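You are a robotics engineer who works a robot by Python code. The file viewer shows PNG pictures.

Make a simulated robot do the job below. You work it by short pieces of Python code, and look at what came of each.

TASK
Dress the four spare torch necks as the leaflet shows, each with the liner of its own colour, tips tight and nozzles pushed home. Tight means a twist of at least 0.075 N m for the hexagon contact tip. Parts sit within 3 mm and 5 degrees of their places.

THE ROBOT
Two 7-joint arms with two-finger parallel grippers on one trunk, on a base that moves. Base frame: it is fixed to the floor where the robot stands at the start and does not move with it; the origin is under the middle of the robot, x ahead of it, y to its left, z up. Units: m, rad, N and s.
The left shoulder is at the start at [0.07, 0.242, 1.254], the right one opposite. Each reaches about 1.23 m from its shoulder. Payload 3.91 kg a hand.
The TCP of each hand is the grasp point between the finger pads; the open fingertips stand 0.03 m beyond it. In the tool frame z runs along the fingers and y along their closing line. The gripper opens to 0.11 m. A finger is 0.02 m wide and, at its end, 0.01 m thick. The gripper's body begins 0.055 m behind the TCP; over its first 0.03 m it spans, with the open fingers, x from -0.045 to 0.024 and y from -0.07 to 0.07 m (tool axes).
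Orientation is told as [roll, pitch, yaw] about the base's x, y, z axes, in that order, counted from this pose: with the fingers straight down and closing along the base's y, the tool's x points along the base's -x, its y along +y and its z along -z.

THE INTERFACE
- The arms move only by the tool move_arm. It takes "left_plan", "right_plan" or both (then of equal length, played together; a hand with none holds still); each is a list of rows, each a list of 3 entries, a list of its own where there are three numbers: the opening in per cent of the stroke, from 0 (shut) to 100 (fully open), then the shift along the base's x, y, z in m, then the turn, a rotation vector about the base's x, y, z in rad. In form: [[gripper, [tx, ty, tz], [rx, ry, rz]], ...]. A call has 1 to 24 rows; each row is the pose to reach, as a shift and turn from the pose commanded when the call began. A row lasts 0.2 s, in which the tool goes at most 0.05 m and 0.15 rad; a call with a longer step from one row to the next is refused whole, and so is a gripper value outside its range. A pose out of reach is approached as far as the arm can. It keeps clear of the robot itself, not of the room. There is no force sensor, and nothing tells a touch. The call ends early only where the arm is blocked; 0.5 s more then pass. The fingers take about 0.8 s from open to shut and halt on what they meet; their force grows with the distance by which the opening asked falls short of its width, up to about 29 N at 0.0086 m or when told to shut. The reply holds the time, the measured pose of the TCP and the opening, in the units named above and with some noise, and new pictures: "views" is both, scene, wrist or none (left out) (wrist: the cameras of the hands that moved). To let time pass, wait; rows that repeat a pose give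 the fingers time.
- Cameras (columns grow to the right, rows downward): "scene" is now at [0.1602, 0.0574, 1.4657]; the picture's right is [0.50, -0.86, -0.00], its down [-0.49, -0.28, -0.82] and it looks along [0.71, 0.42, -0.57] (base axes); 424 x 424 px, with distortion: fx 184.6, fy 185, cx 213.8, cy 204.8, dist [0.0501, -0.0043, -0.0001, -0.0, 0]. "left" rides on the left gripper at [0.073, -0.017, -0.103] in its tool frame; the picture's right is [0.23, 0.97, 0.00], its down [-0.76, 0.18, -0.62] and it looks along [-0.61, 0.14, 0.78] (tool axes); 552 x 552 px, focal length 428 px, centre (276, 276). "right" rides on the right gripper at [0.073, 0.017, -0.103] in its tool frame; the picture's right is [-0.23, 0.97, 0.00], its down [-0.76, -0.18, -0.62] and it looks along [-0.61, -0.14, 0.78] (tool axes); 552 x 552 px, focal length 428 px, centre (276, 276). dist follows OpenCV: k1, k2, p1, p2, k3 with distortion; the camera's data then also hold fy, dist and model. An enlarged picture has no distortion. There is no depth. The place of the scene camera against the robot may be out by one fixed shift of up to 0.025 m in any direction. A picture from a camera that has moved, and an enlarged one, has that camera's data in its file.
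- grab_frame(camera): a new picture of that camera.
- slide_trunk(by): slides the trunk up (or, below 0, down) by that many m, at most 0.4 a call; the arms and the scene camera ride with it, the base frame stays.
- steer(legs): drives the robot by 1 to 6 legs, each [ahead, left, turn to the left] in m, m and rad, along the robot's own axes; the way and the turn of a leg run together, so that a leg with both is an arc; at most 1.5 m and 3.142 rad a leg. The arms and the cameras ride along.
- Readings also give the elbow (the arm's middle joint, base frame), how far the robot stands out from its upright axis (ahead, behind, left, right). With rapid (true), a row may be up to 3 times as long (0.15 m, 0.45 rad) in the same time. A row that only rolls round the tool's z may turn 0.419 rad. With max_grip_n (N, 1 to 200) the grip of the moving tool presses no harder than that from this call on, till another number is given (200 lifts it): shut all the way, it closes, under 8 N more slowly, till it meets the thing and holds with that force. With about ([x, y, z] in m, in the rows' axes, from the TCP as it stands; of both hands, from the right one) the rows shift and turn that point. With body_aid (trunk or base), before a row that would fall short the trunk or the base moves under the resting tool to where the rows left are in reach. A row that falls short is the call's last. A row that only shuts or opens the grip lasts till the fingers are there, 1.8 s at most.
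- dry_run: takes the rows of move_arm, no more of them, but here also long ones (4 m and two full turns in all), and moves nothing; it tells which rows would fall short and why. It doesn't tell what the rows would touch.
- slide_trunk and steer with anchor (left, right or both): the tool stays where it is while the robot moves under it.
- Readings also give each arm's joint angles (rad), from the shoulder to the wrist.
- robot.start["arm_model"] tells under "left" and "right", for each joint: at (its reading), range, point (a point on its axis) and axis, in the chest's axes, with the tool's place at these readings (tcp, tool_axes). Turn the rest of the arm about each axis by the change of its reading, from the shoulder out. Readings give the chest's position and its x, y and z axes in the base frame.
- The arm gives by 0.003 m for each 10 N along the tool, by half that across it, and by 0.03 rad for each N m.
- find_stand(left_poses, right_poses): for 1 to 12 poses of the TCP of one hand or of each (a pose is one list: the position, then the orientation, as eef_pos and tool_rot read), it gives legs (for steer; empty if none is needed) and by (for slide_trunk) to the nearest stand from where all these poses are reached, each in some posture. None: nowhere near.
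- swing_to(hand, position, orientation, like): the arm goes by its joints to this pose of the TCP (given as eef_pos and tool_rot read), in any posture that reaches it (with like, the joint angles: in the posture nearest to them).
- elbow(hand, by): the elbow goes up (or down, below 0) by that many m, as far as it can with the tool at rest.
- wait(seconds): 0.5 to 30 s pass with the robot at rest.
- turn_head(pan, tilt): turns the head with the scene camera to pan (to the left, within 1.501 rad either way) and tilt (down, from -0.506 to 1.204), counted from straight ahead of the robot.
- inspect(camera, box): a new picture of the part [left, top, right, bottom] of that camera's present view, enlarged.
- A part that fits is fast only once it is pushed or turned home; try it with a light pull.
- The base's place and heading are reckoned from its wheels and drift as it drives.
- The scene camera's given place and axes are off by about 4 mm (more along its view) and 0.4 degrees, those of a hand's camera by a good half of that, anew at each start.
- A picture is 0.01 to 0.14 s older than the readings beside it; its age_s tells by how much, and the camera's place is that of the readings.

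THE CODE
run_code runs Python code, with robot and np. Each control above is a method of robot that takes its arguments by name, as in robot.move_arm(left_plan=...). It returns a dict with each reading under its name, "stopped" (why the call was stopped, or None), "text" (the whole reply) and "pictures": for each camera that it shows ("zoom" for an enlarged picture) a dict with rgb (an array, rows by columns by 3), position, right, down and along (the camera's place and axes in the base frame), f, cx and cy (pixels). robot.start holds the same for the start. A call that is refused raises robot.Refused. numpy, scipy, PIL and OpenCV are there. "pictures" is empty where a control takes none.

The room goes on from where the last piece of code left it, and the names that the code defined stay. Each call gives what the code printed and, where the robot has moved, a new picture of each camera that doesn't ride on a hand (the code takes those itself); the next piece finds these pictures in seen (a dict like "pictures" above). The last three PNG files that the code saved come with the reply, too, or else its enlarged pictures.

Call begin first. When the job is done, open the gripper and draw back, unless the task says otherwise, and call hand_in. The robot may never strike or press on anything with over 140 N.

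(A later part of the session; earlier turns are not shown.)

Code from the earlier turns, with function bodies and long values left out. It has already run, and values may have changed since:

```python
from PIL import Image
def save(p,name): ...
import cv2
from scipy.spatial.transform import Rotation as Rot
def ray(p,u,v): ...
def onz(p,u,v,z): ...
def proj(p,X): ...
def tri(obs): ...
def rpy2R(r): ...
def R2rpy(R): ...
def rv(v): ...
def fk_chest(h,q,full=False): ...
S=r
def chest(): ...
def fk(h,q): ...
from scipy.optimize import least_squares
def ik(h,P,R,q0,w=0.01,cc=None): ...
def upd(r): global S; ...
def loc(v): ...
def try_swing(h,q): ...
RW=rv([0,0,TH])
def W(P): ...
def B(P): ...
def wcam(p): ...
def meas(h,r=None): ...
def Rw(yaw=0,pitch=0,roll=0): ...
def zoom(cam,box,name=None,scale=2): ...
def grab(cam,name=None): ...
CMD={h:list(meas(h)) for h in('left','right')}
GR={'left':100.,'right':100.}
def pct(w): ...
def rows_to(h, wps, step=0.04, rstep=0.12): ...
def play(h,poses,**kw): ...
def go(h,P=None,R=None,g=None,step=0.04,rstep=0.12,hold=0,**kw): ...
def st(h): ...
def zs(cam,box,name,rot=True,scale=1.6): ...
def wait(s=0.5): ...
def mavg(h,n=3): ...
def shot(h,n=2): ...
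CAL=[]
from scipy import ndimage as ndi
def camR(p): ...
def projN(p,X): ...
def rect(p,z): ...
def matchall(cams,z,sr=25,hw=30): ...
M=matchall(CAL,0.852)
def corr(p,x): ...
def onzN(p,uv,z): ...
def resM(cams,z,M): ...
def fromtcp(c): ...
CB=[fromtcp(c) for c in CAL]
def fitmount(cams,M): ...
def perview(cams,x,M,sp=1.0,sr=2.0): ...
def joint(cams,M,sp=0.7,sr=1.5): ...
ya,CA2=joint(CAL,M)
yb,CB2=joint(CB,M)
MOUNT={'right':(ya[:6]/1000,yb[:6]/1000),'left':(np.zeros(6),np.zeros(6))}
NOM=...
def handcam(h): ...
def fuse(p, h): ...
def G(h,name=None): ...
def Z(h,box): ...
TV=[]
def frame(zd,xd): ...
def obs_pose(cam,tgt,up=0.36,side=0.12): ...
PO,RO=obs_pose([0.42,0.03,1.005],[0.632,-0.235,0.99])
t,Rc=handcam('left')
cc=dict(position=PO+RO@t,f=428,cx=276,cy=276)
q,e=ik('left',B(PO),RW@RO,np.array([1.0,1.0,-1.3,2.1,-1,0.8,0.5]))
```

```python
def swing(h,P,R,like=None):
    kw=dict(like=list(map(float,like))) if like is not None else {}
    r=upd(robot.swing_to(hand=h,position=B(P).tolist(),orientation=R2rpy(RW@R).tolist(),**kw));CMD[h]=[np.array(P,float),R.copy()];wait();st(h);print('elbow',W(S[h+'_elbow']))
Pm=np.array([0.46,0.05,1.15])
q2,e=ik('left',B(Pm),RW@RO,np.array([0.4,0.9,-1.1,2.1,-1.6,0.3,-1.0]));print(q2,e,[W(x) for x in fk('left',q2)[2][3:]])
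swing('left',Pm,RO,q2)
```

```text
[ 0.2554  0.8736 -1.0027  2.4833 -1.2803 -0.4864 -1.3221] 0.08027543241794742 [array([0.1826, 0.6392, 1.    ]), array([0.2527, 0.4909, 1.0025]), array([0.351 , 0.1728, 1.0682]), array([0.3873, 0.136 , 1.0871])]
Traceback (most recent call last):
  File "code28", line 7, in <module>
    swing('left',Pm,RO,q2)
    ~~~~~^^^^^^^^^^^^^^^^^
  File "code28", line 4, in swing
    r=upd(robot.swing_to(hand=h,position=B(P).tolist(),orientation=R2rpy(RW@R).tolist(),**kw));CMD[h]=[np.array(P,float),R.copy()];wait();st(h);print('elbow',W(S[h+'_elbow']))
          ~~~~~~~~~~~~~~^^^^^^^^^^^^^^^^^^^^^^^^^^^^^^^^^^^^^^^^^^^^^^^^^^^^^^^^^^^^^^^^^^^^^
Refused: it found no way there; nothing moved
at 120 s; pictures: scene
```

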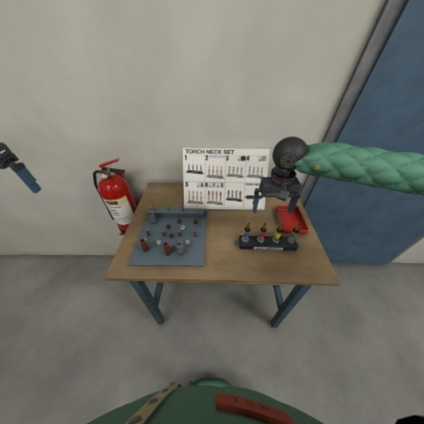

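```python
go('right',[0.70,-0.34,1.14])
Pm=np.array([0.53,-0.06,1.10])
q2,e=ik('left',B(Pm),RW@RO,np.array([0.4,0.7,-1.1,2.1,-1.6,-0.3,-1.1]));print(q2,e,[W(x) for x in fk('left',q2)[2][3:]])
swing('left',Pm,RO,q2)
```

```text
[ 0.4663  0.6549 -1.2059  2.3072 -1.1272 -0.5886 -1.4951] 0.00025347289524474837 [array([0.2843, 0.5464, 0.9599]), array([0.3382, 0.3917, 0.9667]), array([0.4012, 0.0665, 1.0409]), array([0.4385, 0.0299, 1.058 ])]
Traceback (most recent call last):
  File "code29", line 5, in <module>
    swing('left',Pm,RO,q2)
    ~~~~~^^^^^^^^^^^^^^^^^
  File "code28", line 4, in swing
    r=upd(robot.swing_to(hand=h,position=B(P).tolist(),orientation=R2rpy(RW@R).tolist(),**kw));CMD[h]=[np.array(P,float),R.copy()];wait();st(h);print('elbow',W(S[h+'_elbow']))
          ~~~~~~~~~~~~~~^^^^^^^^^^^^^^^^^^^^^^^^^^^^^^^^^^^^^^^^^^^^^^^^^^^^^^^^^^^^^^^^^^^^^
Refused: it found no way there; nothing moved
at 122 s; pictures: scene
```

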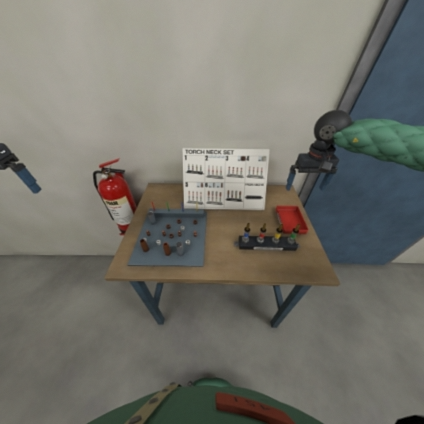

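```python
def dry(h,wps):
    P0,R0_=CMD[h]
    plan=[[GR[h],(RW@(np.array(P)-P0)).tolist(),(RW@Rot.from_matrix(R@R0_.T).as_rotvec()).tolist()] for P,R in wps]
    r=robot.dry_run(**{h+'_plan':plan});print(r['text'])
wps=[([0.56,0.3,1.15],Rw(1.2)),([0.56,0.15,1.12],Rw(2.36)),(Pm,RO),(PO,RO)]
dry('left',wps)
```

```text
every row is in reach
at 122 s; pictures: scene
```

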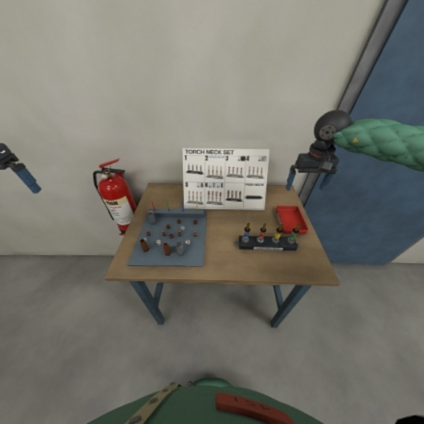

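```python
for P,R in wps[:3]:
    go('left',P,R,rstep=0.1);st('left');print([W(x) for x in fk('left',S['left_joint angles'])[2][3:6]])
p=G('left','l.png')
```

```text
left t 125.3 P [0.5587 0.2996 1.1482] err_mm [-1.283  -0.4418 -1.8   ] rpy [-0.002 -0.002  1.2  ] w 0.1101 q [1.108, 1.157, -1.075, 2.332, -1.669, 1.742, -0.822]
[array([0.2989, 0.7255, 1.2628]), array([0.4008, 0.5992, 1.2871]), array([0.5458, 0.2979, 1.3453])]
left t 128.3 P [0.5601 0.1495 1.119 ] err_mm [ 0.0685 -0.5445 -1.    ] rpy [0.003  0.     2.3592] w 0.1101 q [1.145, 0.843, -1.19, 2.314, -1.751, 1.792, 0.614]
[array([0.4268, 0.6223, 1.2121]), array([0.4899, 0.4738, 1.2414]), array([0.5469, 0.1478, 1.3169])]
left t 133.0 P [ 0.5293 -0.0599  1.0986] err_mm [-0.6683  0.1353 -1.4   ] rpy [-3.137  1.261 -0.773] w 0.1101 q [-0.101, 0.25, -0.593, 2.33, -2.662, 0.218, -0.283]
[array([0.0478, 0.3555, 0.8262]), array([0.1705, 0.2582, 0.8751]), array([0.3924, 0.0665, 1.0459])]
at 133 s; pictures: scene, l.png
```

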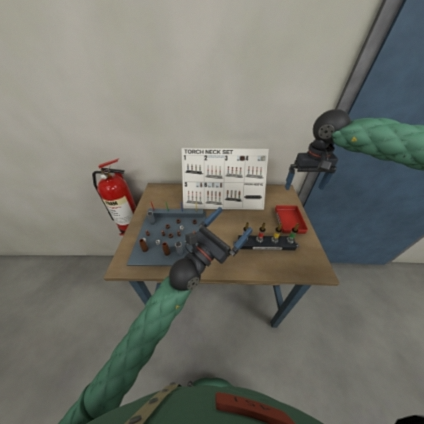

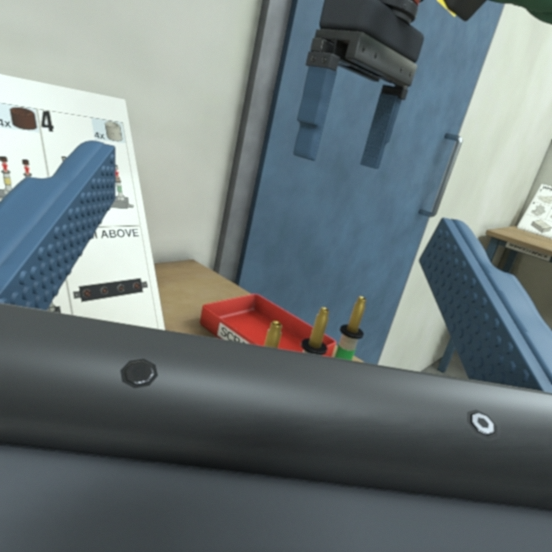

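```python
go('left',PO,RO,step=0.02);wait();st('left');print([W(x) for x in fk('left',S['left_joint angles'])[2][3:6]])
go('right',[0.632,-0.21,1.07]);wait();st('right')
p=G('left','l.png')
pz=Z('left',[170,60,400,290]);save(pz,'z1.png')
```

```text
left t 135.3 P [ 0.4923 -0.0678  0.9673] err_mm [-1.8127 -1.1866 -0.3029] rpy [-3.136  1.258 -0.775] w 0.1101 q [-0.145, 0.393, -0.744, 2.155, -2.459, -0.129, -0.518]
[array([0.0223, 0.4261, 0.8486]), array([0.1361, 0.3081, 0.845 ]), array([0.3564, 0.0591, 0.9134])]
right t 137.8 P [ 0.6294 -0.2111  1.0696] err_mm [-2.6115 -1.1222 -0.4   ] rpy [-0.002  0.002  0.001] w 0.11 q [1.339, 0.951, -1.485, 2.154, -1.747, 1.56, -1.943]
at 138 s; pictures: scene, l.png, z1.png
```

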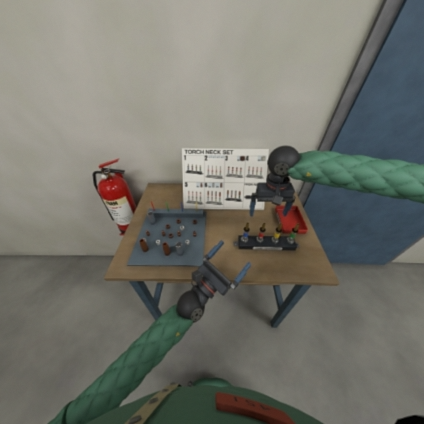

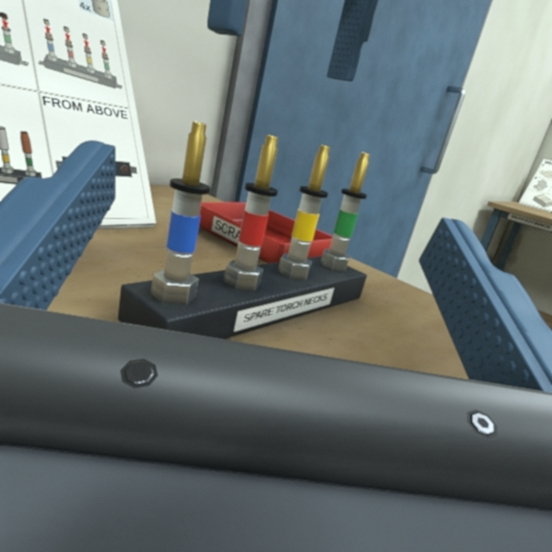

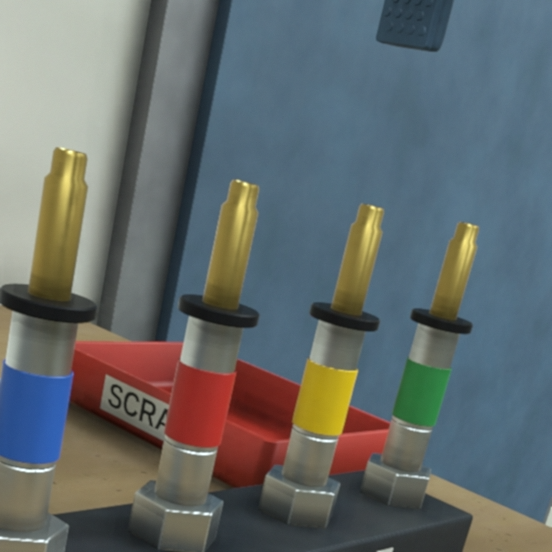

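```python
from PIL import ImageDraw
def zoomat(h,X,half,ref=None):
    # enlarged picture round the 3D point X; half = half size in m
    p=ref or G(h);uv=projN(p,X);dist=(np.array(X)-p['position'])@p['along']
    s=max(46,half/dist*428*1.15);s=int(np.ceil(s));u=int(np.clip(round(uv[0]),s,552-s));v=int(np.clip(round(uv[1]),s,552-s))
    z=zoom(h,[u-s,v-s,u+s,v+s]);q=dict(p)
    for k in('rgb','f','cx','cy'): q[k]=z[k]
    assert np.allclose(z['along'],p['raw']['along'],atol=6e-3)
    return q
def plane_view(p,X,e1,e2,a,b,res):
    # columns along e1 from a[0]..a[1], rows along e2 from b[1] down to b[0] (mm), res px/mm
    s=np.arange(a[0],a[1],1/res)+0.5/res;t=np.arange(b[1],b[0],-1/res)-0.5/res
    Gd=np.array(X)+(s[None,:,None]*np.array(e1)+t[:,None,None]*np.array(e2))/1000
    uv=(projN(p,Gd)-0.5).astype(np.float32)
    return cv2.remap(np.asarray(p['rgb']).astype(np.uint8),uv[...,0],uv[...,1],cv2.INTER_CUBIC)
def deco(im,a,b,res,cross=True,label=''):
    I=Image.fromarray(im);d=ImageDraw.Draw(I)
    for k in range(int(np.ceil(a[0])),int(a[1])+1):
        x=(k-a[0])*res;d.line([x,I.height,x,I.height-(12 if k%5==0 else 5)],fill=(255,0,255))
        if k%5==0: d.text((x-4,I.height-24),str(k),fill=(255,0,255))
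    for k in range(int(np.ceil(b[0])),int(b[1])+1):
        y=(b[1]-k)*res;d.line([0,y,12 if k%5==0 else 5,y],fill=(255,0,255))
        if k%5==0: d.text((14,y-5),str(k),fill=(255,0,255))
    if cross:
        x=-a[0]*res;y=b[1]*res
        for yy in range(0,I.height,8): d.line([x,yy,x,yy+2],fill=(0,255,255))
        for xx in range(0,I.width,8): d.line([xx,y,xx+2,y],fill=(0,255,255))
    d.text((40,2),label,fill=(255,255,0))
    return np.array(I)
def side_axes(p,X):
    d=np.array(X)-p['position'];d[2]=0;d/=np.linalg.norm(d);return np.array([d[1],-d[0],0]),np.array([0,0,1.])
def sideview(p,X,a=(-20,20),b=(-45,15),res=12,label='',raw=False):
    e1,e2=side_axes(p,X);im=plane_view(p,X,e1,e2,a,b,res);return im if raw else deco(im,a,b,res,label=label)
def topview(p,X,a=(-20,20),b=(-20,20),res=12,label='',raw=False):
    im=plane_view(p,X,[0,-1,0],[1,0,0],a,b,res);return im if raw else deco(im,a,b,res,label=label)
def hcat(ims,name='m.png'):
    H=max(i.shape[0] for i in ims);I=np.hstack([np.pad(i,((0,H-i.shape[0]),(0,4),(0,0))) for i in ims])
    if name: Image.fromarray(I).save(name)
    return I
def vcat(ims,name='m.png'):
    Wd=max(i.shape[1] for i in ims);I=np.vstack([np.pad(i,((0,4),(0,Wd-i.shape[1]),(0,0))) for i in ims]);Image.fromarray(I).save(name)
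NK={'blue':np.array([0.633,-0.146,0.985]),'red':np.array([0.632,-0.211,0.985]),'yellow':np.array([0.631,-0.276,0.985]),'green':np.array([0.630,-0.341,0.985])}
pL=G('left');LZ={k:zoomat('left',X-[0,0,0.015],0.03,pL) for k,X in NK.items()}
hcat([sideview(LZ[k],X,label=k,res=10) for k,X in NK.items()],'a.png')
NV=[]
for yaw in (0,-1.57,-3.1):
    off=rv([0,0,yaw])@np.array([-0.02,0,0])
    go('right',NK['red']+off+[0,0,0.06],Rw(yaw),rstep=0.14);wait();NV.append(zoomat('right',NK['red']-[0,0,0.015],0.028))
hcat([topview(c,NK['red'],a=(-10,10),b=(-10,10),res=24) for c in NV],'b.png')
hcat([topview(c,NK['red']-[0,0,0.036]) for c in NV],'c.png')
```

```text
at 146 s; pictures: scene, a.png, b.png, c.png
```

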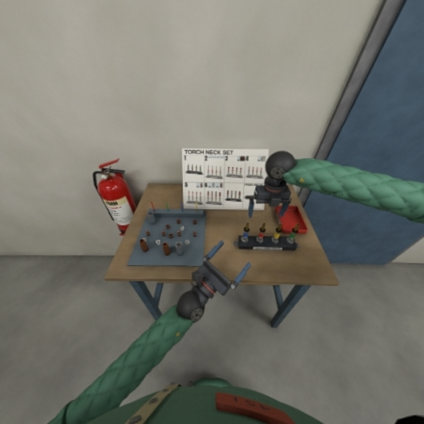

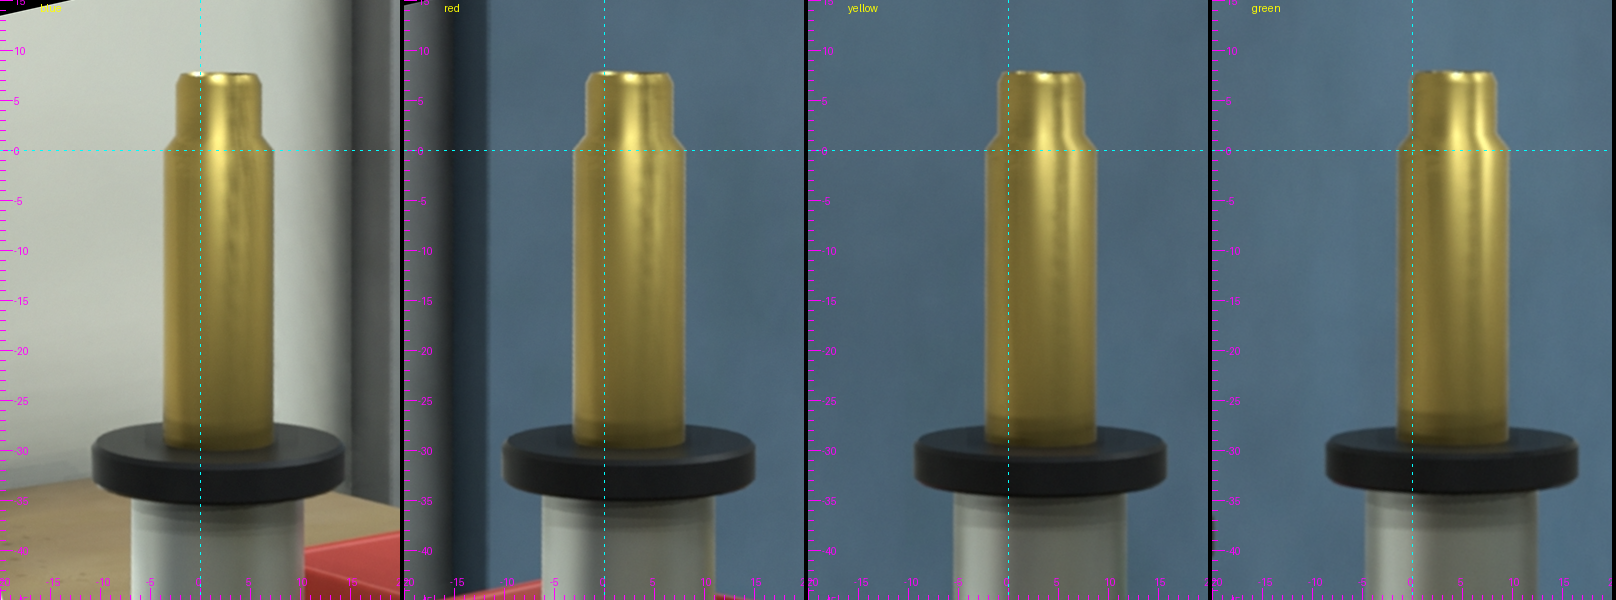

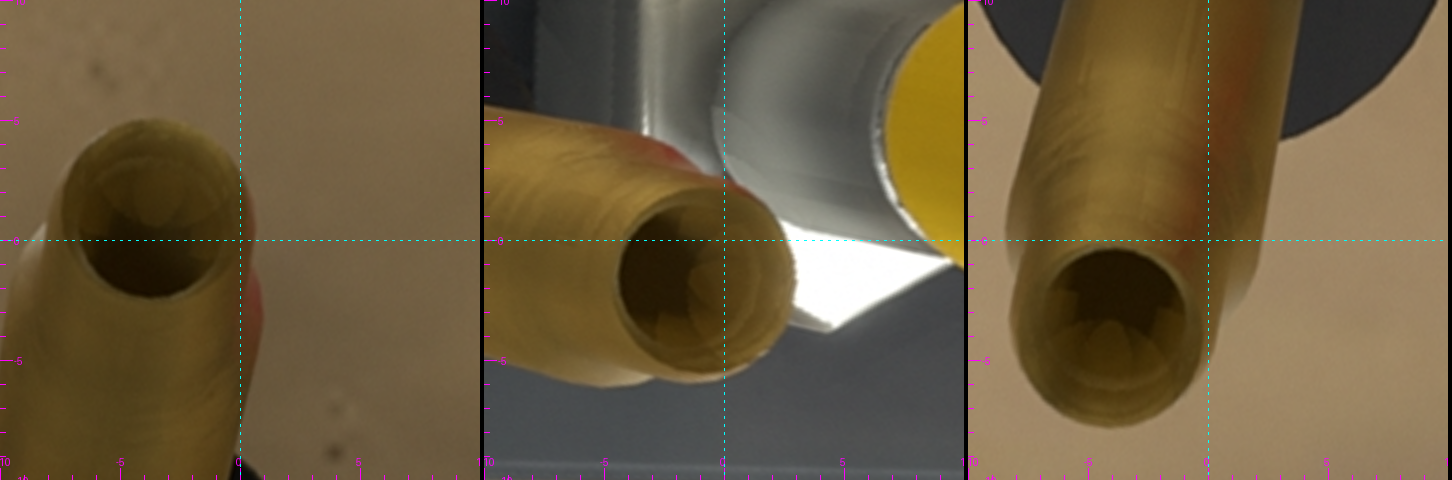

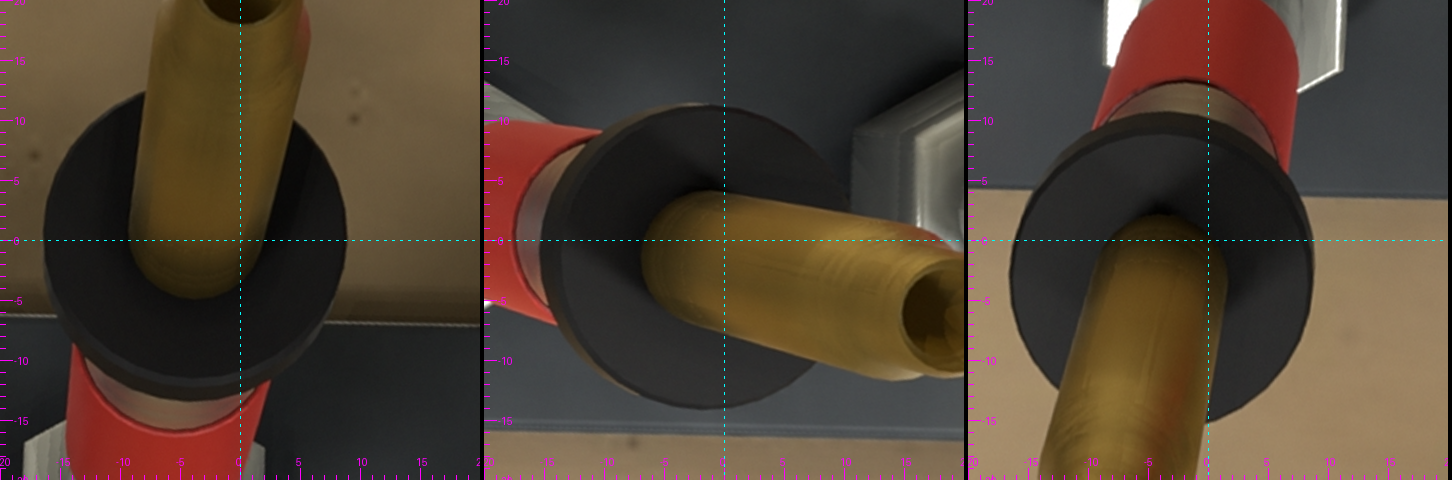

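```python
NK={'blue':np.array([0.6319,-0.1422,0.990]),'red':np.array([0.6306,-0.2072,0.990]),'yellow':np.array([0.6293,-0.2722,0.990]),'green':np.array([0.628,-0.3372,0.990])}
def fitcirc(p,X,r,ang=None,sr=1.5,res=12,pol=0,freer=False,it=2):
    # fit a level circle of radius r (mm) at height X[2]; returns centre, radius, rms
    X=np.array(X,float);img=ndi.gaussian_filter(np.asarray(p['rgb']).astype(np.float32),(0.8,0.8,0))
    ang=np.linspace(0,2*np.pi,90,endpoint=False) if ang is None else ang
    n=np.c_[np.cos(ang),np.sin(ang),0*ang]
    for k in range(it):
        s=np.arange(-sr,sr+1e-6,1/res);pts=X+n[:,None,:]*((r+s)[None,:,None])/1000
        uv=(projN(p,pts)-0.5).astype(np.float32);v=cv2.remap(img,uv[...,0],uv[...,1],cv2.INTER_LINEAR)
        v=np.sqrt(v+4);d=np.gradient(v,axis=1);g=np.linalg.norm(d,axis=2) if pol==0 else pol*d.sum(2)
        i=g.argmax(1);w=np.clip(g.max(1),0,None);w=np.clip(w/np.percentile(w,70),0,1);e=s[i]
        A=np.c_[n[:,:2],np.ones(len(n))] if freer else n[:,:2]
        sol=least_squares(lambda x:(A@x-e)*w,np.zeros(A.shape[1]),loss='cauchy',f_scale=0.1)
        X[:2]+=sol.x[:2]/1000
        if freer: r+=sol.x[2]
        sr=min(sr,0.6)
    return X,r,float(np.median(abs(A@sol.x-e)))
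def camaz(p,X): d=p['position']-X;return np.arctan2(d[1],d[0])
def fitcollar(p,X):
    C=np.array([X[0],X[1],0.953]);a=camaz(p,C)
    ang=a+np.r_[np.radians(np.linspace(88,150,40)),-np.radians(np.linspace(88,150,40))]
    return fitcirc(p,C,12.6,ang,sr=2.0)
for c in NV: print(fitcollar(c,NK['red']))
NV2={}
for yaw,order in ((-3.1,['green','yellow','red','blue']),(0,['blue','red','yellow','green'])):
    for k in order:
        off=rv([0,0,yaw])@np.array([-0.01,0,0])
        go('right',NK[k]+off+[0,0,0.055],Rw(yaw),rstep=0.14);wait();c=zoomat('right',NK[k]-[0,0,0.02],0.028);NV2[k,yaw]=c;print(k,yaw,fitcollar(c,NK[k]))
hcat([topview(NV2[k,0],NK[k],a=(-8,8),b=(-8,8),res=24) for k in NK],'b.png')
print('blue top',tri([(TV[1],239,290),(TV[2],204,197)]),'base',tri([(TV[0],267,313),(TV[1],243,241),(TV[2],215,156)]))
print('green top',tri([(TV[1],342,273),(TV[2],326,175)]),'base',tri([(TV[0],347,301),(TV[1],334,225),(TV[2],319,134)]))
print('yellow top',tri([(TV[1],141,304),(TV[2],91,218)]),'base',tri([(TV[0],191,325),(TV[1],158,255),(TV[2],119,175)]))
print('red base',tri([(TV[0],430,290),(TV[1],430,208),(TV[2],429,112)]))
```

```text
(array([ 0.6301, -0.2068,  0.953 ]), 12.6, 0.09186157477911397)
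(array([ 0.631 , -0.2073,  0.953 ]), 12.6, 0.08829292306965515)
(array([ 0.631 , -0.2076,  0.953 ]), 12.6, 0.08188221310477288)
green -3.1 (array([ 0.6288, -0.3352,  0.953 ]), 12.6, 0.0728351939021384)
yellow -3.1 (array([ 0.6284, -0.2711,  0.953 ]), 12.6, 0.06827251196440598)
red -3.1 (array([ 0.6311, -0.2073,  0.953 ]), 12.6, 0.09007464574481105)
blue -3.1 (array([ 0.6317, -0.1427,  0.953 ]), 12.6, 0.06943092046344114)
blue 0 (array([ 0.6319, -0.1436,  0.953 ]), 12.6, 0.07442709325661558)
red 0 (array([ 0.6305, -0.2076,  0.953 ]), 12.6, 0.09027237389634253)
yellow 0 (array([ 0.6286, -0.272 ,  0.953 ]), 12.6, 0.0838380228625715)
green 0 (array([ 0.6274, -0.3349,  0.953 ]), 12.6, 0.2423296179982608)
blue top (array([0.7984, 0.1423, 0.9443]), [0.001053153112868257, 0.0010531531128683093]) base (array([0.7991, 0.1411, 0.884 ]), [0.0003267869449424324, 0.0006565058946914764, 0.0009768221002365576])
green top (array([0.8035, 0.2118, 0.939 ]), [0.0005429410001504812, 0.0005429410001504383]) base (array([0.8   , 0.2125, 0.8847]), [0.00021577789424460057, 0.00048212513042964096, 0.0006975149890618188])
yellow top (array([0.7972, 0.0715, 0.9423]), [0.0012202040450301716, 0.001220204045029949]) base (array([0.7964, 0.0713, 0.8855]), [0.0004909343883689739, 0.0011886383550760448, 0.0007042971166774281])
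red base (array([0.8007, 0.2823, 0.8869]), [0.0003875872575446221, 0.0009680232800107856, 0.0006521472269781352])
at 162 s; pictures: scene, b.png
```

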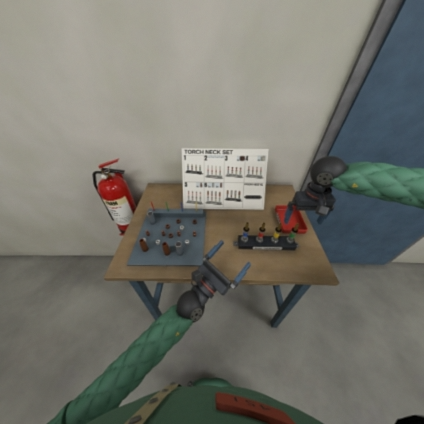

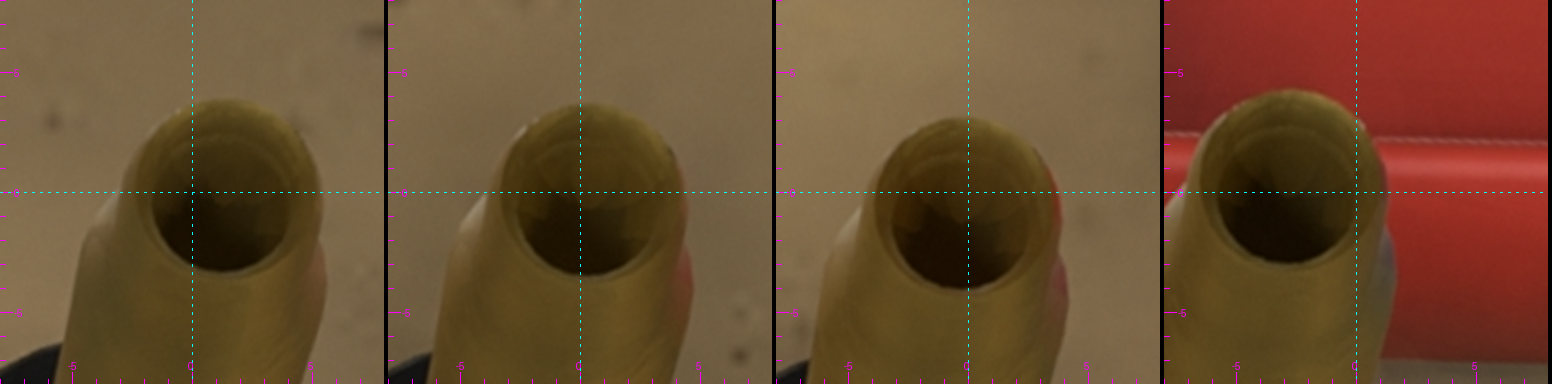

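```python
NK={'blue':np.array([0.6318,-0.1432,0.990]),'red':np.array([0.6306,-0.2073,0.990]),'yellow':np.array([0.6291,-0.2713,0.990]),'green':np.array([0.6280,-0.3352,0.990])}
LN={'yellow':np.array([0.7968,0.0714,0.943]),'blue':np.array([0.7985,0.1418,0.943]),'green':np.array([0.800,0.2122,0.943]),'red':np.array([0.8012,0.2823,0.943])}
# CMD drifts from the measured pose by a steady offset: take it out
CMD['right'][0]=CMD['right'][0]+np.array([-0.0028,-0.0004,0.0003])
def look2(X,yaws=(-1.57,0),dz=0.05,back=0.02,half=0.04,low=0.025):
    out=[]
    for yaw in yaws:
        go('right',X+rv([0,0,yaw])@np.array([-back,0,0])+[0,0,dz],Rw(yaw),rstep=0.14);wait();out.append(zoomat('right',X-[0,0,low],half))
    return out
go('right',[0.66,-0.3,1.10]);go('right',[0.76,0.1,1.10])
V=look2(LN['blue'])
hcat([sideview(c,LN['blue'],a=(-12,12),b=(-70,10),res=10) for c in V]+[topview(c,LN['blue'],a=(-8,8),b=(-8,8),res=24) for c in V]);st('right')
```

```text
right t 173.4 P [0.7773 0.1421 0.993 ] err_mm [-1.1595  0.2675  0.    ] rpy [-0.001  0.     0.001] w 0.11 q [1.368, 0.229, -1.607, 1.504, -1.77, 1.475, -1.852]
at 173 s; pictures: scene, m.png
```

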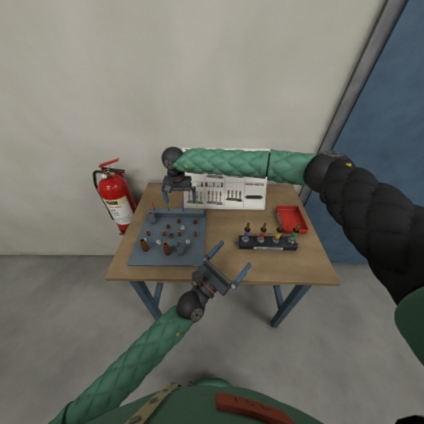

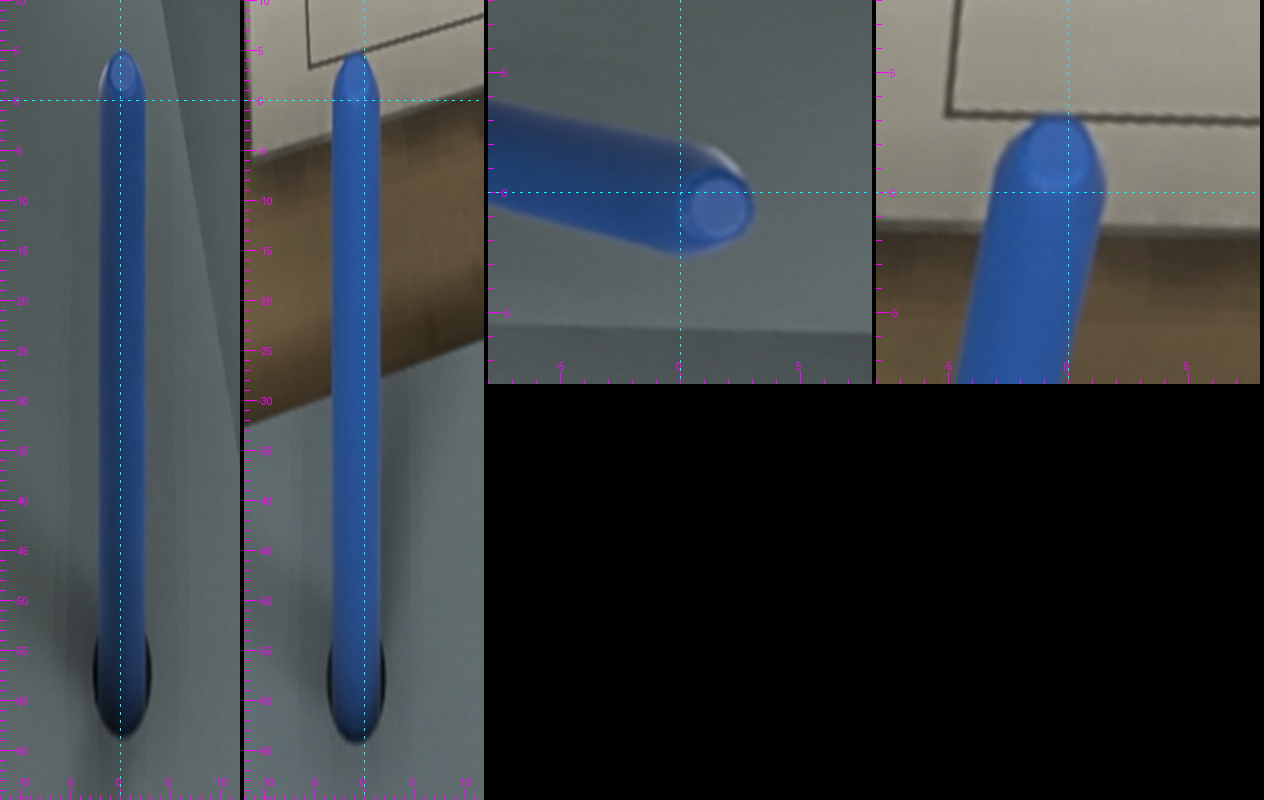

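```python
for k in LN: LN[k][2]=0.946
LN['blue'][:2]=[0.7983,0.1426]
def fine(P,R=None,h='right',tol=0.0006,n=3,step=0.02):
    # move there, then correct by the fused pose
    P=np.array(P,float);go(h,P,R,step=step);wait();Rt=CMD[h][1].copy() if R is None else R
    for i in range(n):
        p=G(h);e=P-p['P']
        if np.abs(e).max()<tol or i==n-1: break
        CMD[h][0]=P-e*0.8;go(h,P);wait()
    return p
def fingerview(p,z,a=(-20,20),b=(-20,20),res=12):
    X=p['P']+p['R']@np.array([0,0,z]);return deco(plane_view(p,X,-p['R'][:,1],-p['R'][:,0],a,b,res),a,b,res)
go('right',LN['blue']+[0,0,0.045],Rw(0),g=pct(0.018),hold=4)
p=fine(LN['blue']+[0,0,0.040]);print(p['P'],R2rpy(p['R']))
p=fine(LN['blue']+[0,0,0.016]);print(p['P'],R2rpy(p['R']));st('right')
c=zoomat('right',LN['blue']-[0,0,0.012],0.03,p)
hcat([c['rgb'],fingerview(c,0.03),topview(c,LN['blue'],res=12)])
```

```text
[0.7989 0.1422 0.9864] [-0.0064  0.0045  0.0026]
[0.7988 0.1422 0.9621] [-0.0062  0.0048  0.0023]
right t 178.8 P [0.7988 0.1422 0.9623] err_mm [ 0.4585 -0.4362  0.3   ] rpy [-0.006  0.005  0.002] w 0.0179 q [1.344, 0.202, -1.623, 1.421, -1.78, 1.447, -1.904]
at 179 s; pictures: scene, m.png
```

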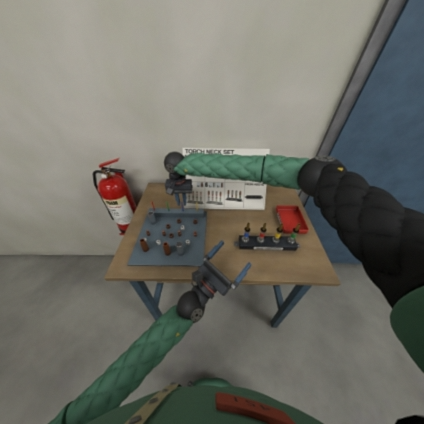

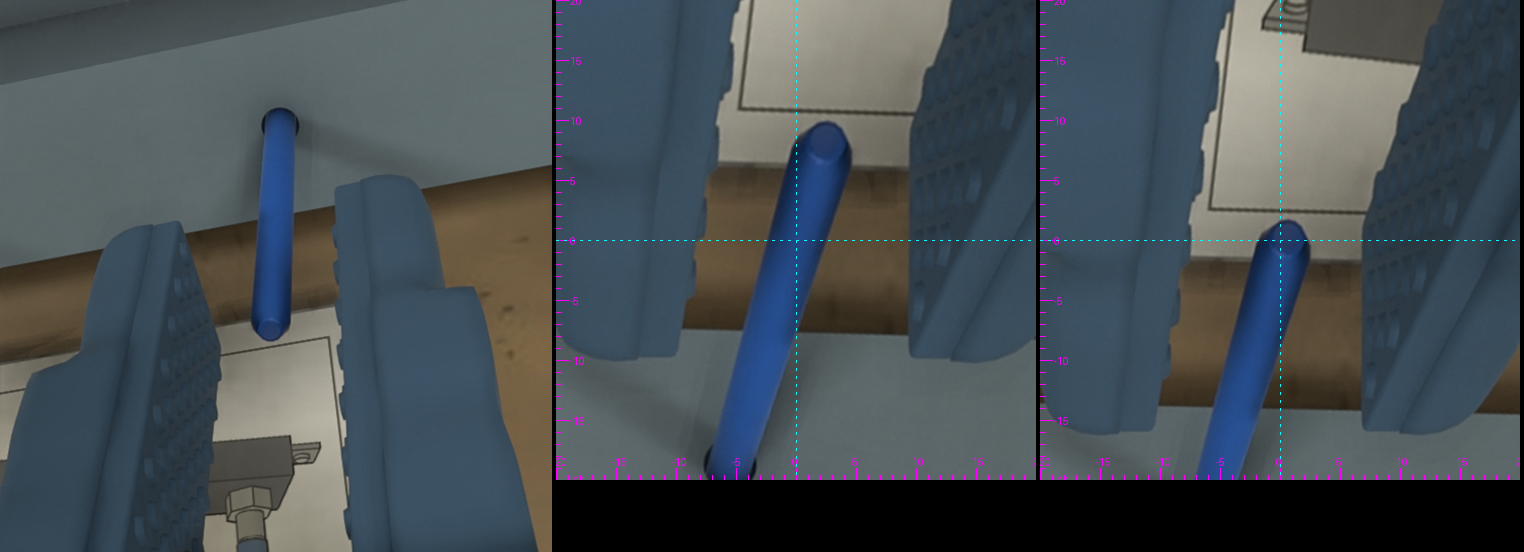

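```python
def fine(P,R=None,h='right',tol=0.0006,rtol=0.003,n=3,step=0.02):
    P=np.array(P,float);Rt=CMD[h][1].copy() if R is None else R;go(h,P,Rt,step=step);wait()
    for i in range(n):
        p=G(h);e=P-p['P'];w=Rot.from_matrix(Rt@p['R'].T).as_rotvec()
        if (np.abs(e).max()<tol and np.abs(w).max()<rtol) or i==n-1: break
        CMD[h][0]=P-e*0.7;CMD[h][1]=rv(-w*0.7)@Rt;go(h,P,Rt);wait()
    return p
def grip(g,f=None,h='right'):
    kw=dict(max_grip_n=f) if f else {}
    go(h,None,None,g,**kw);wait();print('width',S[h+'_gripper_width'])
p=fine(LN['blue']+[0,0,0.016],Rw(0));print(p['P'],R2rpy(p['R']))
grip(0,15)
go('right',CMD['right'][0]+[0,0,0.04],step=0.008);go('right',CMD['right'][0]+[0,0,0.03]);wait();st('right')
p=G('right');c=zoomat('right',p['P']-[0,0,0.06],0.05,p)
hcat([c['rgb'],sideview(c,p['P']-[0,0,0.03],a=(-15,15),b=(-90,20),res=6)])
```

```text
[0.7978 0.1422 0.9612] [ 0.002  -0.0024  0.0039]
width 0.0037
right t 185.7 P [0.7983 0.1423 1.0314] err_mm [-0.0253 -0.3099 -0.6   ] rpy [-0.003  0.004 -0.006] w 0.0036 q [1.408, 0.218, -1.585, 1.47, -1.73, 1.506, -1.878]
at 186 s; pictures: scene, m.png
```

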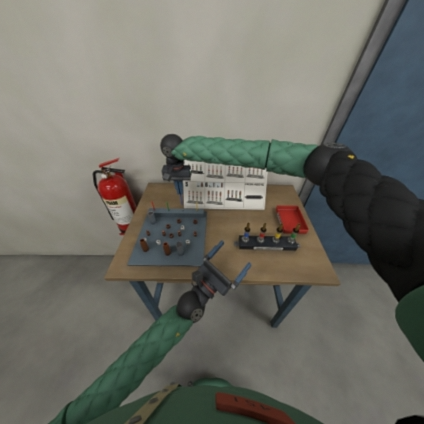

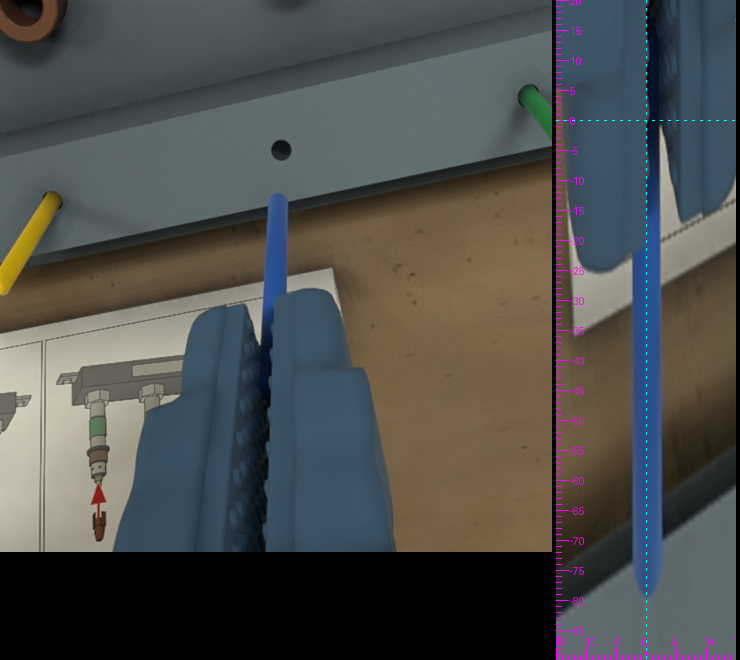

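```python
def edges(p,X,z0,z1,w,sr=4,res=20,c0=0.):
    # centre (mm, along the side view's columns) of an upright body of width w seen between z0 and z1 (mm over X)
    a=(c0-w/2-sr-1,c0+w/2+sr+1);im=np.sqrt(sideview(p,X,a=a,b=(z0,z1),res=res,raw=True).astype(float)+4).mean(0)
    g=np.linalg.norm(ndi.gaussian_filter1d(im,2.5,axis=0,order=1),axis=1);s=a[0]+(np.arange(len(g))+0.5)/res
    best=(-1,)
    for ww in np.arange(w-0.4,w+0.41,0.05):
        c=np.arange(c0-sr,c0+sr,0.025);sc=np.sqrt(np.interp(c-ww/2,s,g)*np.interp(c+ww/2,s,g));i=sc.argmax()
        if sc[i]>best[0]: best=(sc[i],c[i],ww)
    return round(float(best[1]),2),round(float(best[2]),2),round(float(best[0]),2)
go('right',[0.79,0.12,1.13]);go('right',NK['blue']+[0,0,0.135])
p=fine(NK['blue']+[0,0,0.114],Rw(0));print(p['P'],R2rpy(p['R']))
pL=G('left');LZ={k:zoomat('left',X-[0,0,0.015],0.03,pL) for k,X in NK.items()}
E={k:edges(LZ[k],NK[k],-30,-12,11.1,sr=7) for k in NK};print(E)
hcat([sideview(LZ[k],X,label=k,res=10,a=(-15,15),b=(-15,15)) for k,X in NK.items()],'a.png')
```

```text
[ 0.6311 -0.1431  1.1044] [0.0019 0.0018 0.0062]
{'blue': (2.95, 10.85, 0.63), 'red': (3.53, 11.2, 0.38), 'yellow': (3.9, 11.05, 0.29), 'green': (4.8, 10.85, 0.29)}
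at 193 s; pictures: scene, a.png
```

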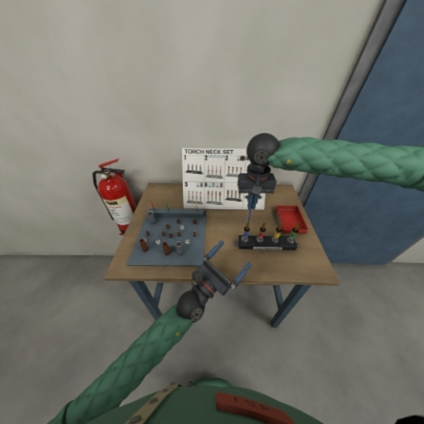

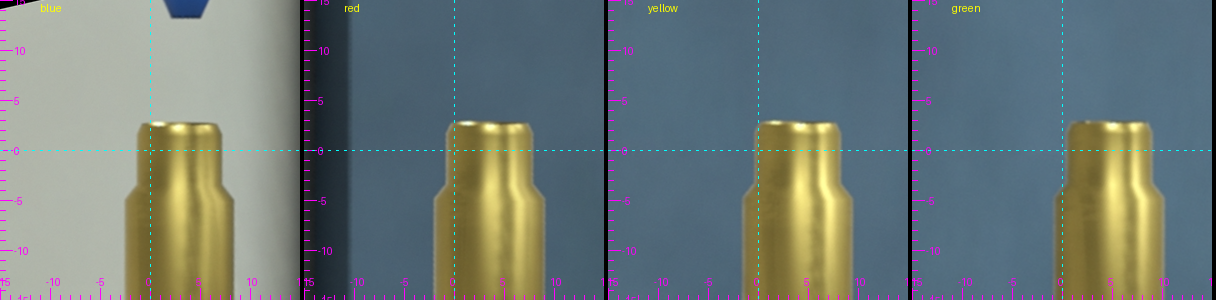

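```python
LCAM=dict(pL);Rn=rv([0,0,0.0111])@camR(pL);LCAM['right'],LCAM['down'],LCAM['along']=Rn.T;LCAM['position']=pL['position']-[0,0,0.0028]
def lzoom(k,zc=-0.012,half=0.032):
    X=NK[k]+[0,0,zc];p=LCAM;uv=projN(p,X);dist=(X-p['position'])@p['along']
    s=int(np.ceil(max(46,half/dist*428*1.15)));u=int(np.clip(round(uv[0]),s,552-s));v=int(np.clip(round(uv[1]),s,552-s))
    z=zoom('left',[u-s,v-s,u+s,v+s]);q=dict(p)
    for kk in('rgb','f','cx','cy'): q[kk]=z[kk]
    e=edges(q,NK[k],-40.3,-38,25.2,sr=2.5)
    if e[2]>0.1: q['position']=q['position']-side_axes(q,NK[k])[0]*e[0]/1000
    q['reg']=e
    return q
def rzoom(k,zc=-0.012,half=0.03,p=None):
    c=zoomat('right',NK[k]+[0,0,zc],half,p);X,r,e=fitcollar(c,NK[k]);d=np.r_[(X-NK[k])[:2],0]
    c['position']=c['position']-d;c['P']=c['P']-d;c['reg']=(np.round(d[:2]*1000,2),round(e,2));return c
def solve2(k,cl,ol,cr,orr):
    A=np.array([side_axes(cl,NK[k])[0][:2],side_axes(cr,NK[k])[0][:2]]);return np.linalg.solve(A,[ol,orr])
k='blue'
cl=lzoom(k,0.01,0.055);cr=rzoom(k,0.0,0.035);print(cl['reg'],cr['reg'],cr['P'])
el=[edges(cl,NK[k],z,z+6,4.7) for z in(15,45)];er=[edges(cr,NK[k],z,z+6,4.7) for z in(18,45)];print(el,er)
print([solve2(k,cl,a[0],cr,b[0]) for a,b in zip(el,er)], edges(cl,NK[k],-30,-12,11.1),edges(cr,NK[k],-25,-15,11.1))
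hcat([sideview(c,NK[k],a=(-18,18),b=(-45,65),res=7) for c in(cl,cr)])
```

```text
(-0.13, 24.8, 0.38) (array([0.04, 0.35]), 0.08) [ 0.6311 -0.1434  1.1044]
[(0.7, 4.45, 0.72), (0.72, 4.5, 0.7)] [(0.12, 4.8, 0.33), (0.17, 4.7, 0.48)]
[array([-1.4386,  0.2634]), array([-1.3903,  0.1986])] (0.02, 10.7, 0.46) (-0.08, 11.1, 0.91)
at 193 s; pictures: m.png
```

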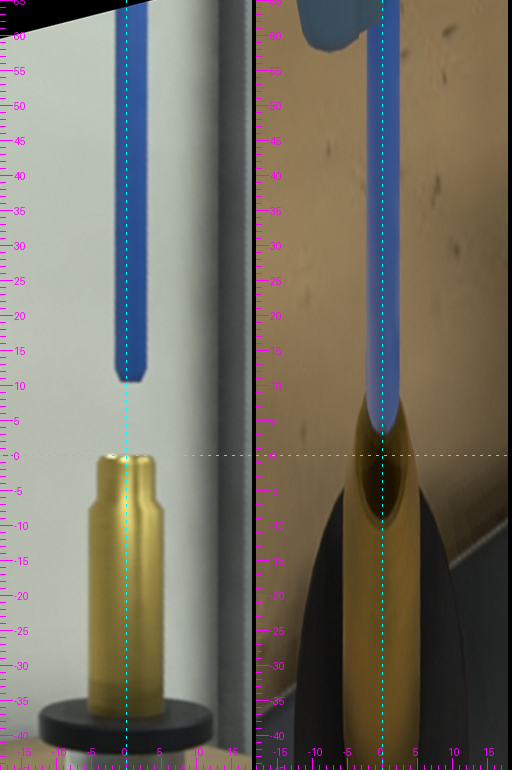

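```python
def nudge(d,step=0.004,h='right',w=0.5):
    go(h,CMD[h][0]+np.array(d)/1000,step=step)
    if w: wait(w)
def mliner(k,gap,show=True):
    cl=lzoom(k,0.01,0.055);cr=rzoom(k,0.0,0.035)
    zs_=(gap+8,gap+35)
    el=[edges(cl,NK[k],z,z+6,4.6) for z in zs_];er=[edges(cr,NK[k],z+6,z+12,4.7) for z in zs_]
    o=[solve2(k,cl,a[0],cr,b[0]) for a,b in zip(el,er)];print('off',o,el,er,cl['reg'],cr['reg'],cr['P'],R2rpy(cr['R']))
    if show: hcat([sideview(c,NK[k],a=(-14,14),b=(-20,50),res=7) for c in(cl,cr)])
    return o
nudge([1.4,-0.25,-8]);o=mliner(k,2)
```

```text
off [array([ 0.0732, -0.1235]), array([-0.008 , -0.1222])] [(0.05, 4.45, 0.72), (0.1, 4.45, 0.66)] [(0.1, 4.65, 0.34), (0.12, 4.6, 0.5)] (-0.13, 24.8, 0.37) (array([ 0.31, -0.39]), 0.05) [ 0.6322 -0.1436  1.0969] [0.0011 0.0014 0.0064]
at 194 s; pictures: scene, m.png
```

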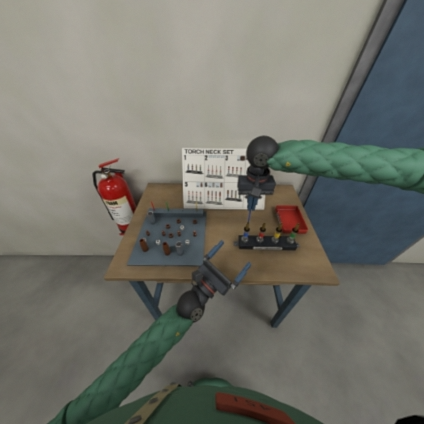

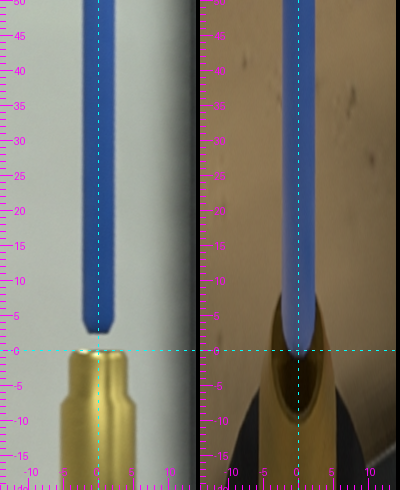

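```python
nudge([0,0,-15],step=0.003);o=mliner(k,0,False)
nudge([0,0,-25],step=0.004)
cl=lzoom(k,0.01,0.055);cr=rzoom(k,0.0,0.035);print(edges(cl,NK[k],2,8,4.6),edges(cl,NK[k],25,31,4.6),cr['P'])
hcat([sideview(c,NK[k],a=(-18,18),b=(-20,60),res=7) for c in(cl,cr)]);st('right')
```

```text
off [array([-0.3357, -0.3973]), array([ 4.8122, -4.689 ])] [(0.52, 4.5, 0.67), (0.62, 4.5, 0.62)] [(0.47, 4.6, 0.41), (3.3, 5.1, 0.14)] (-0.18, 24.8, 0.37) (array([-0.21, -0.33]), 0.09) [ 0.6321 -0.1441  1.0814] [0.0015 0.0016 0.0058]
(0.15, 4.45, 0.65) (0.17, 4.4, 0.82) [ 0.6323 -0.1438  1.0566]
right t 198.2 P [ 0.6315 -0.1443  1.0573] err_mm [-1.6729 -0.8478  1.3   ] rpy [0.002 0.002 0.006] w 0.0036 q [1.372, 0.829, -1.553, 2.128, -1.758, 1.531, -1.845]
at 198 s; pictures: scene, m.png
```

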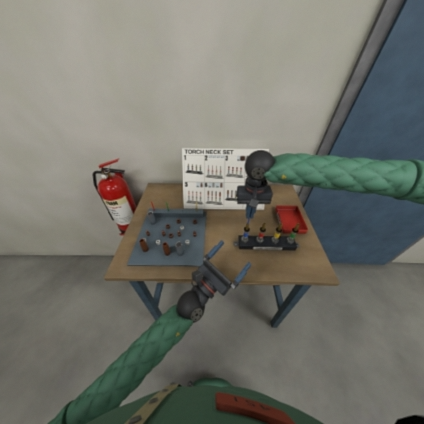

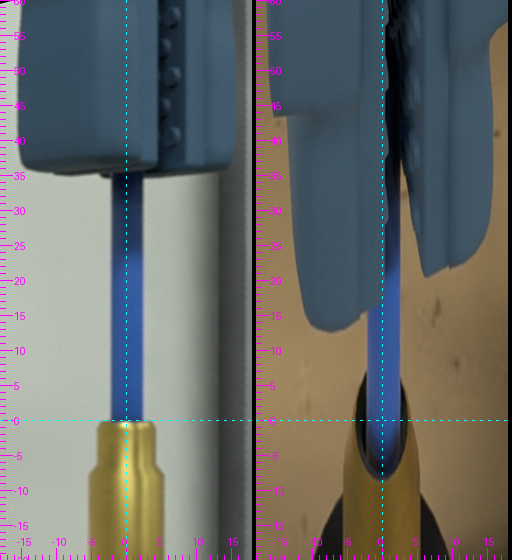

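```python
nudge([0,0,-32.5],step=0.004);c1=lzoom(k,-0.005,0.035);st('right')
grip(pct(0.02));wait(1);c2=lzoom(k,-0.005,0.035)
nudge([0,0,30],step=0.015);c3=lzoom(k,-0.005,0.035);cr=rzoom(k)
hcat([sideview(c,NK[k],a=(-18,18),b=(-20,25),res=9) for c in(c1,c2,c3)]+[topview(cr,NK[k],a=(-12,12),b=(-12,12),res=16)])
```

```text
right t 200.8 P [ 0.6324 -0.1433  1.023 ] err_mm [-0.7894  0.1619 -0.5   ] rpy [0.001 0.001 0.003] w 0.0036 q [1.344, 0.824, -1.588, 2.112, -1.801, 1.492, -1.847]
width 0.0194
at 204 s; pictures: scene, m.png
```

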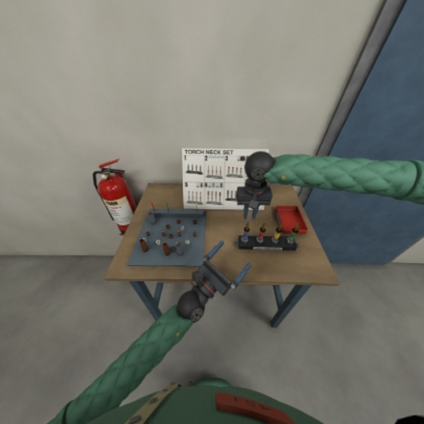

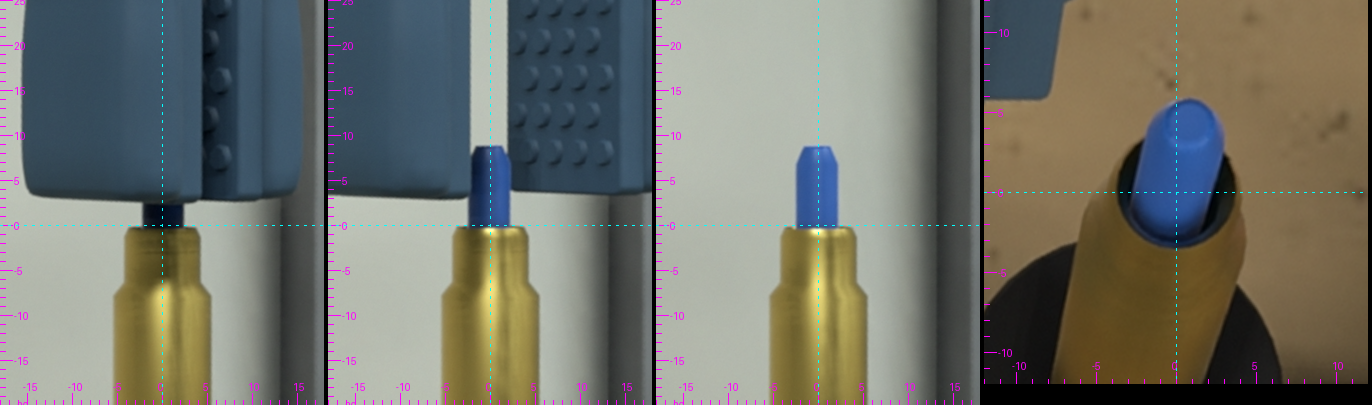

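```python
go('right',[0.66,-0.12,1.10],None,100);go('right',[0.79,0.03,1.07],Rw(0,-0.3));wait()
p=G('right','r.png')
```

```text
at 209 s; pictures: scene, r.png
```

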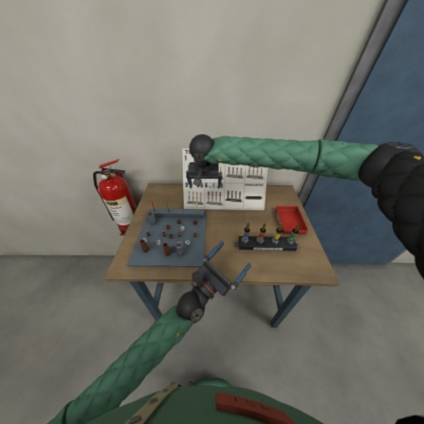

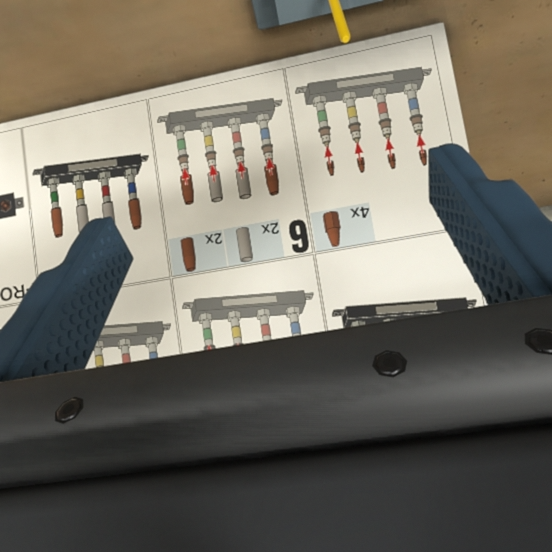

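```python
zs('right',[312,85,432,185],'z1.png',scale=1.6)
go('right',[0.83,-0.14,1.13],Rw(0,-0.4));wait();p=G('right','r.png')
```

```text
at 211 s; pictures: scene, z1.png, r.png
```

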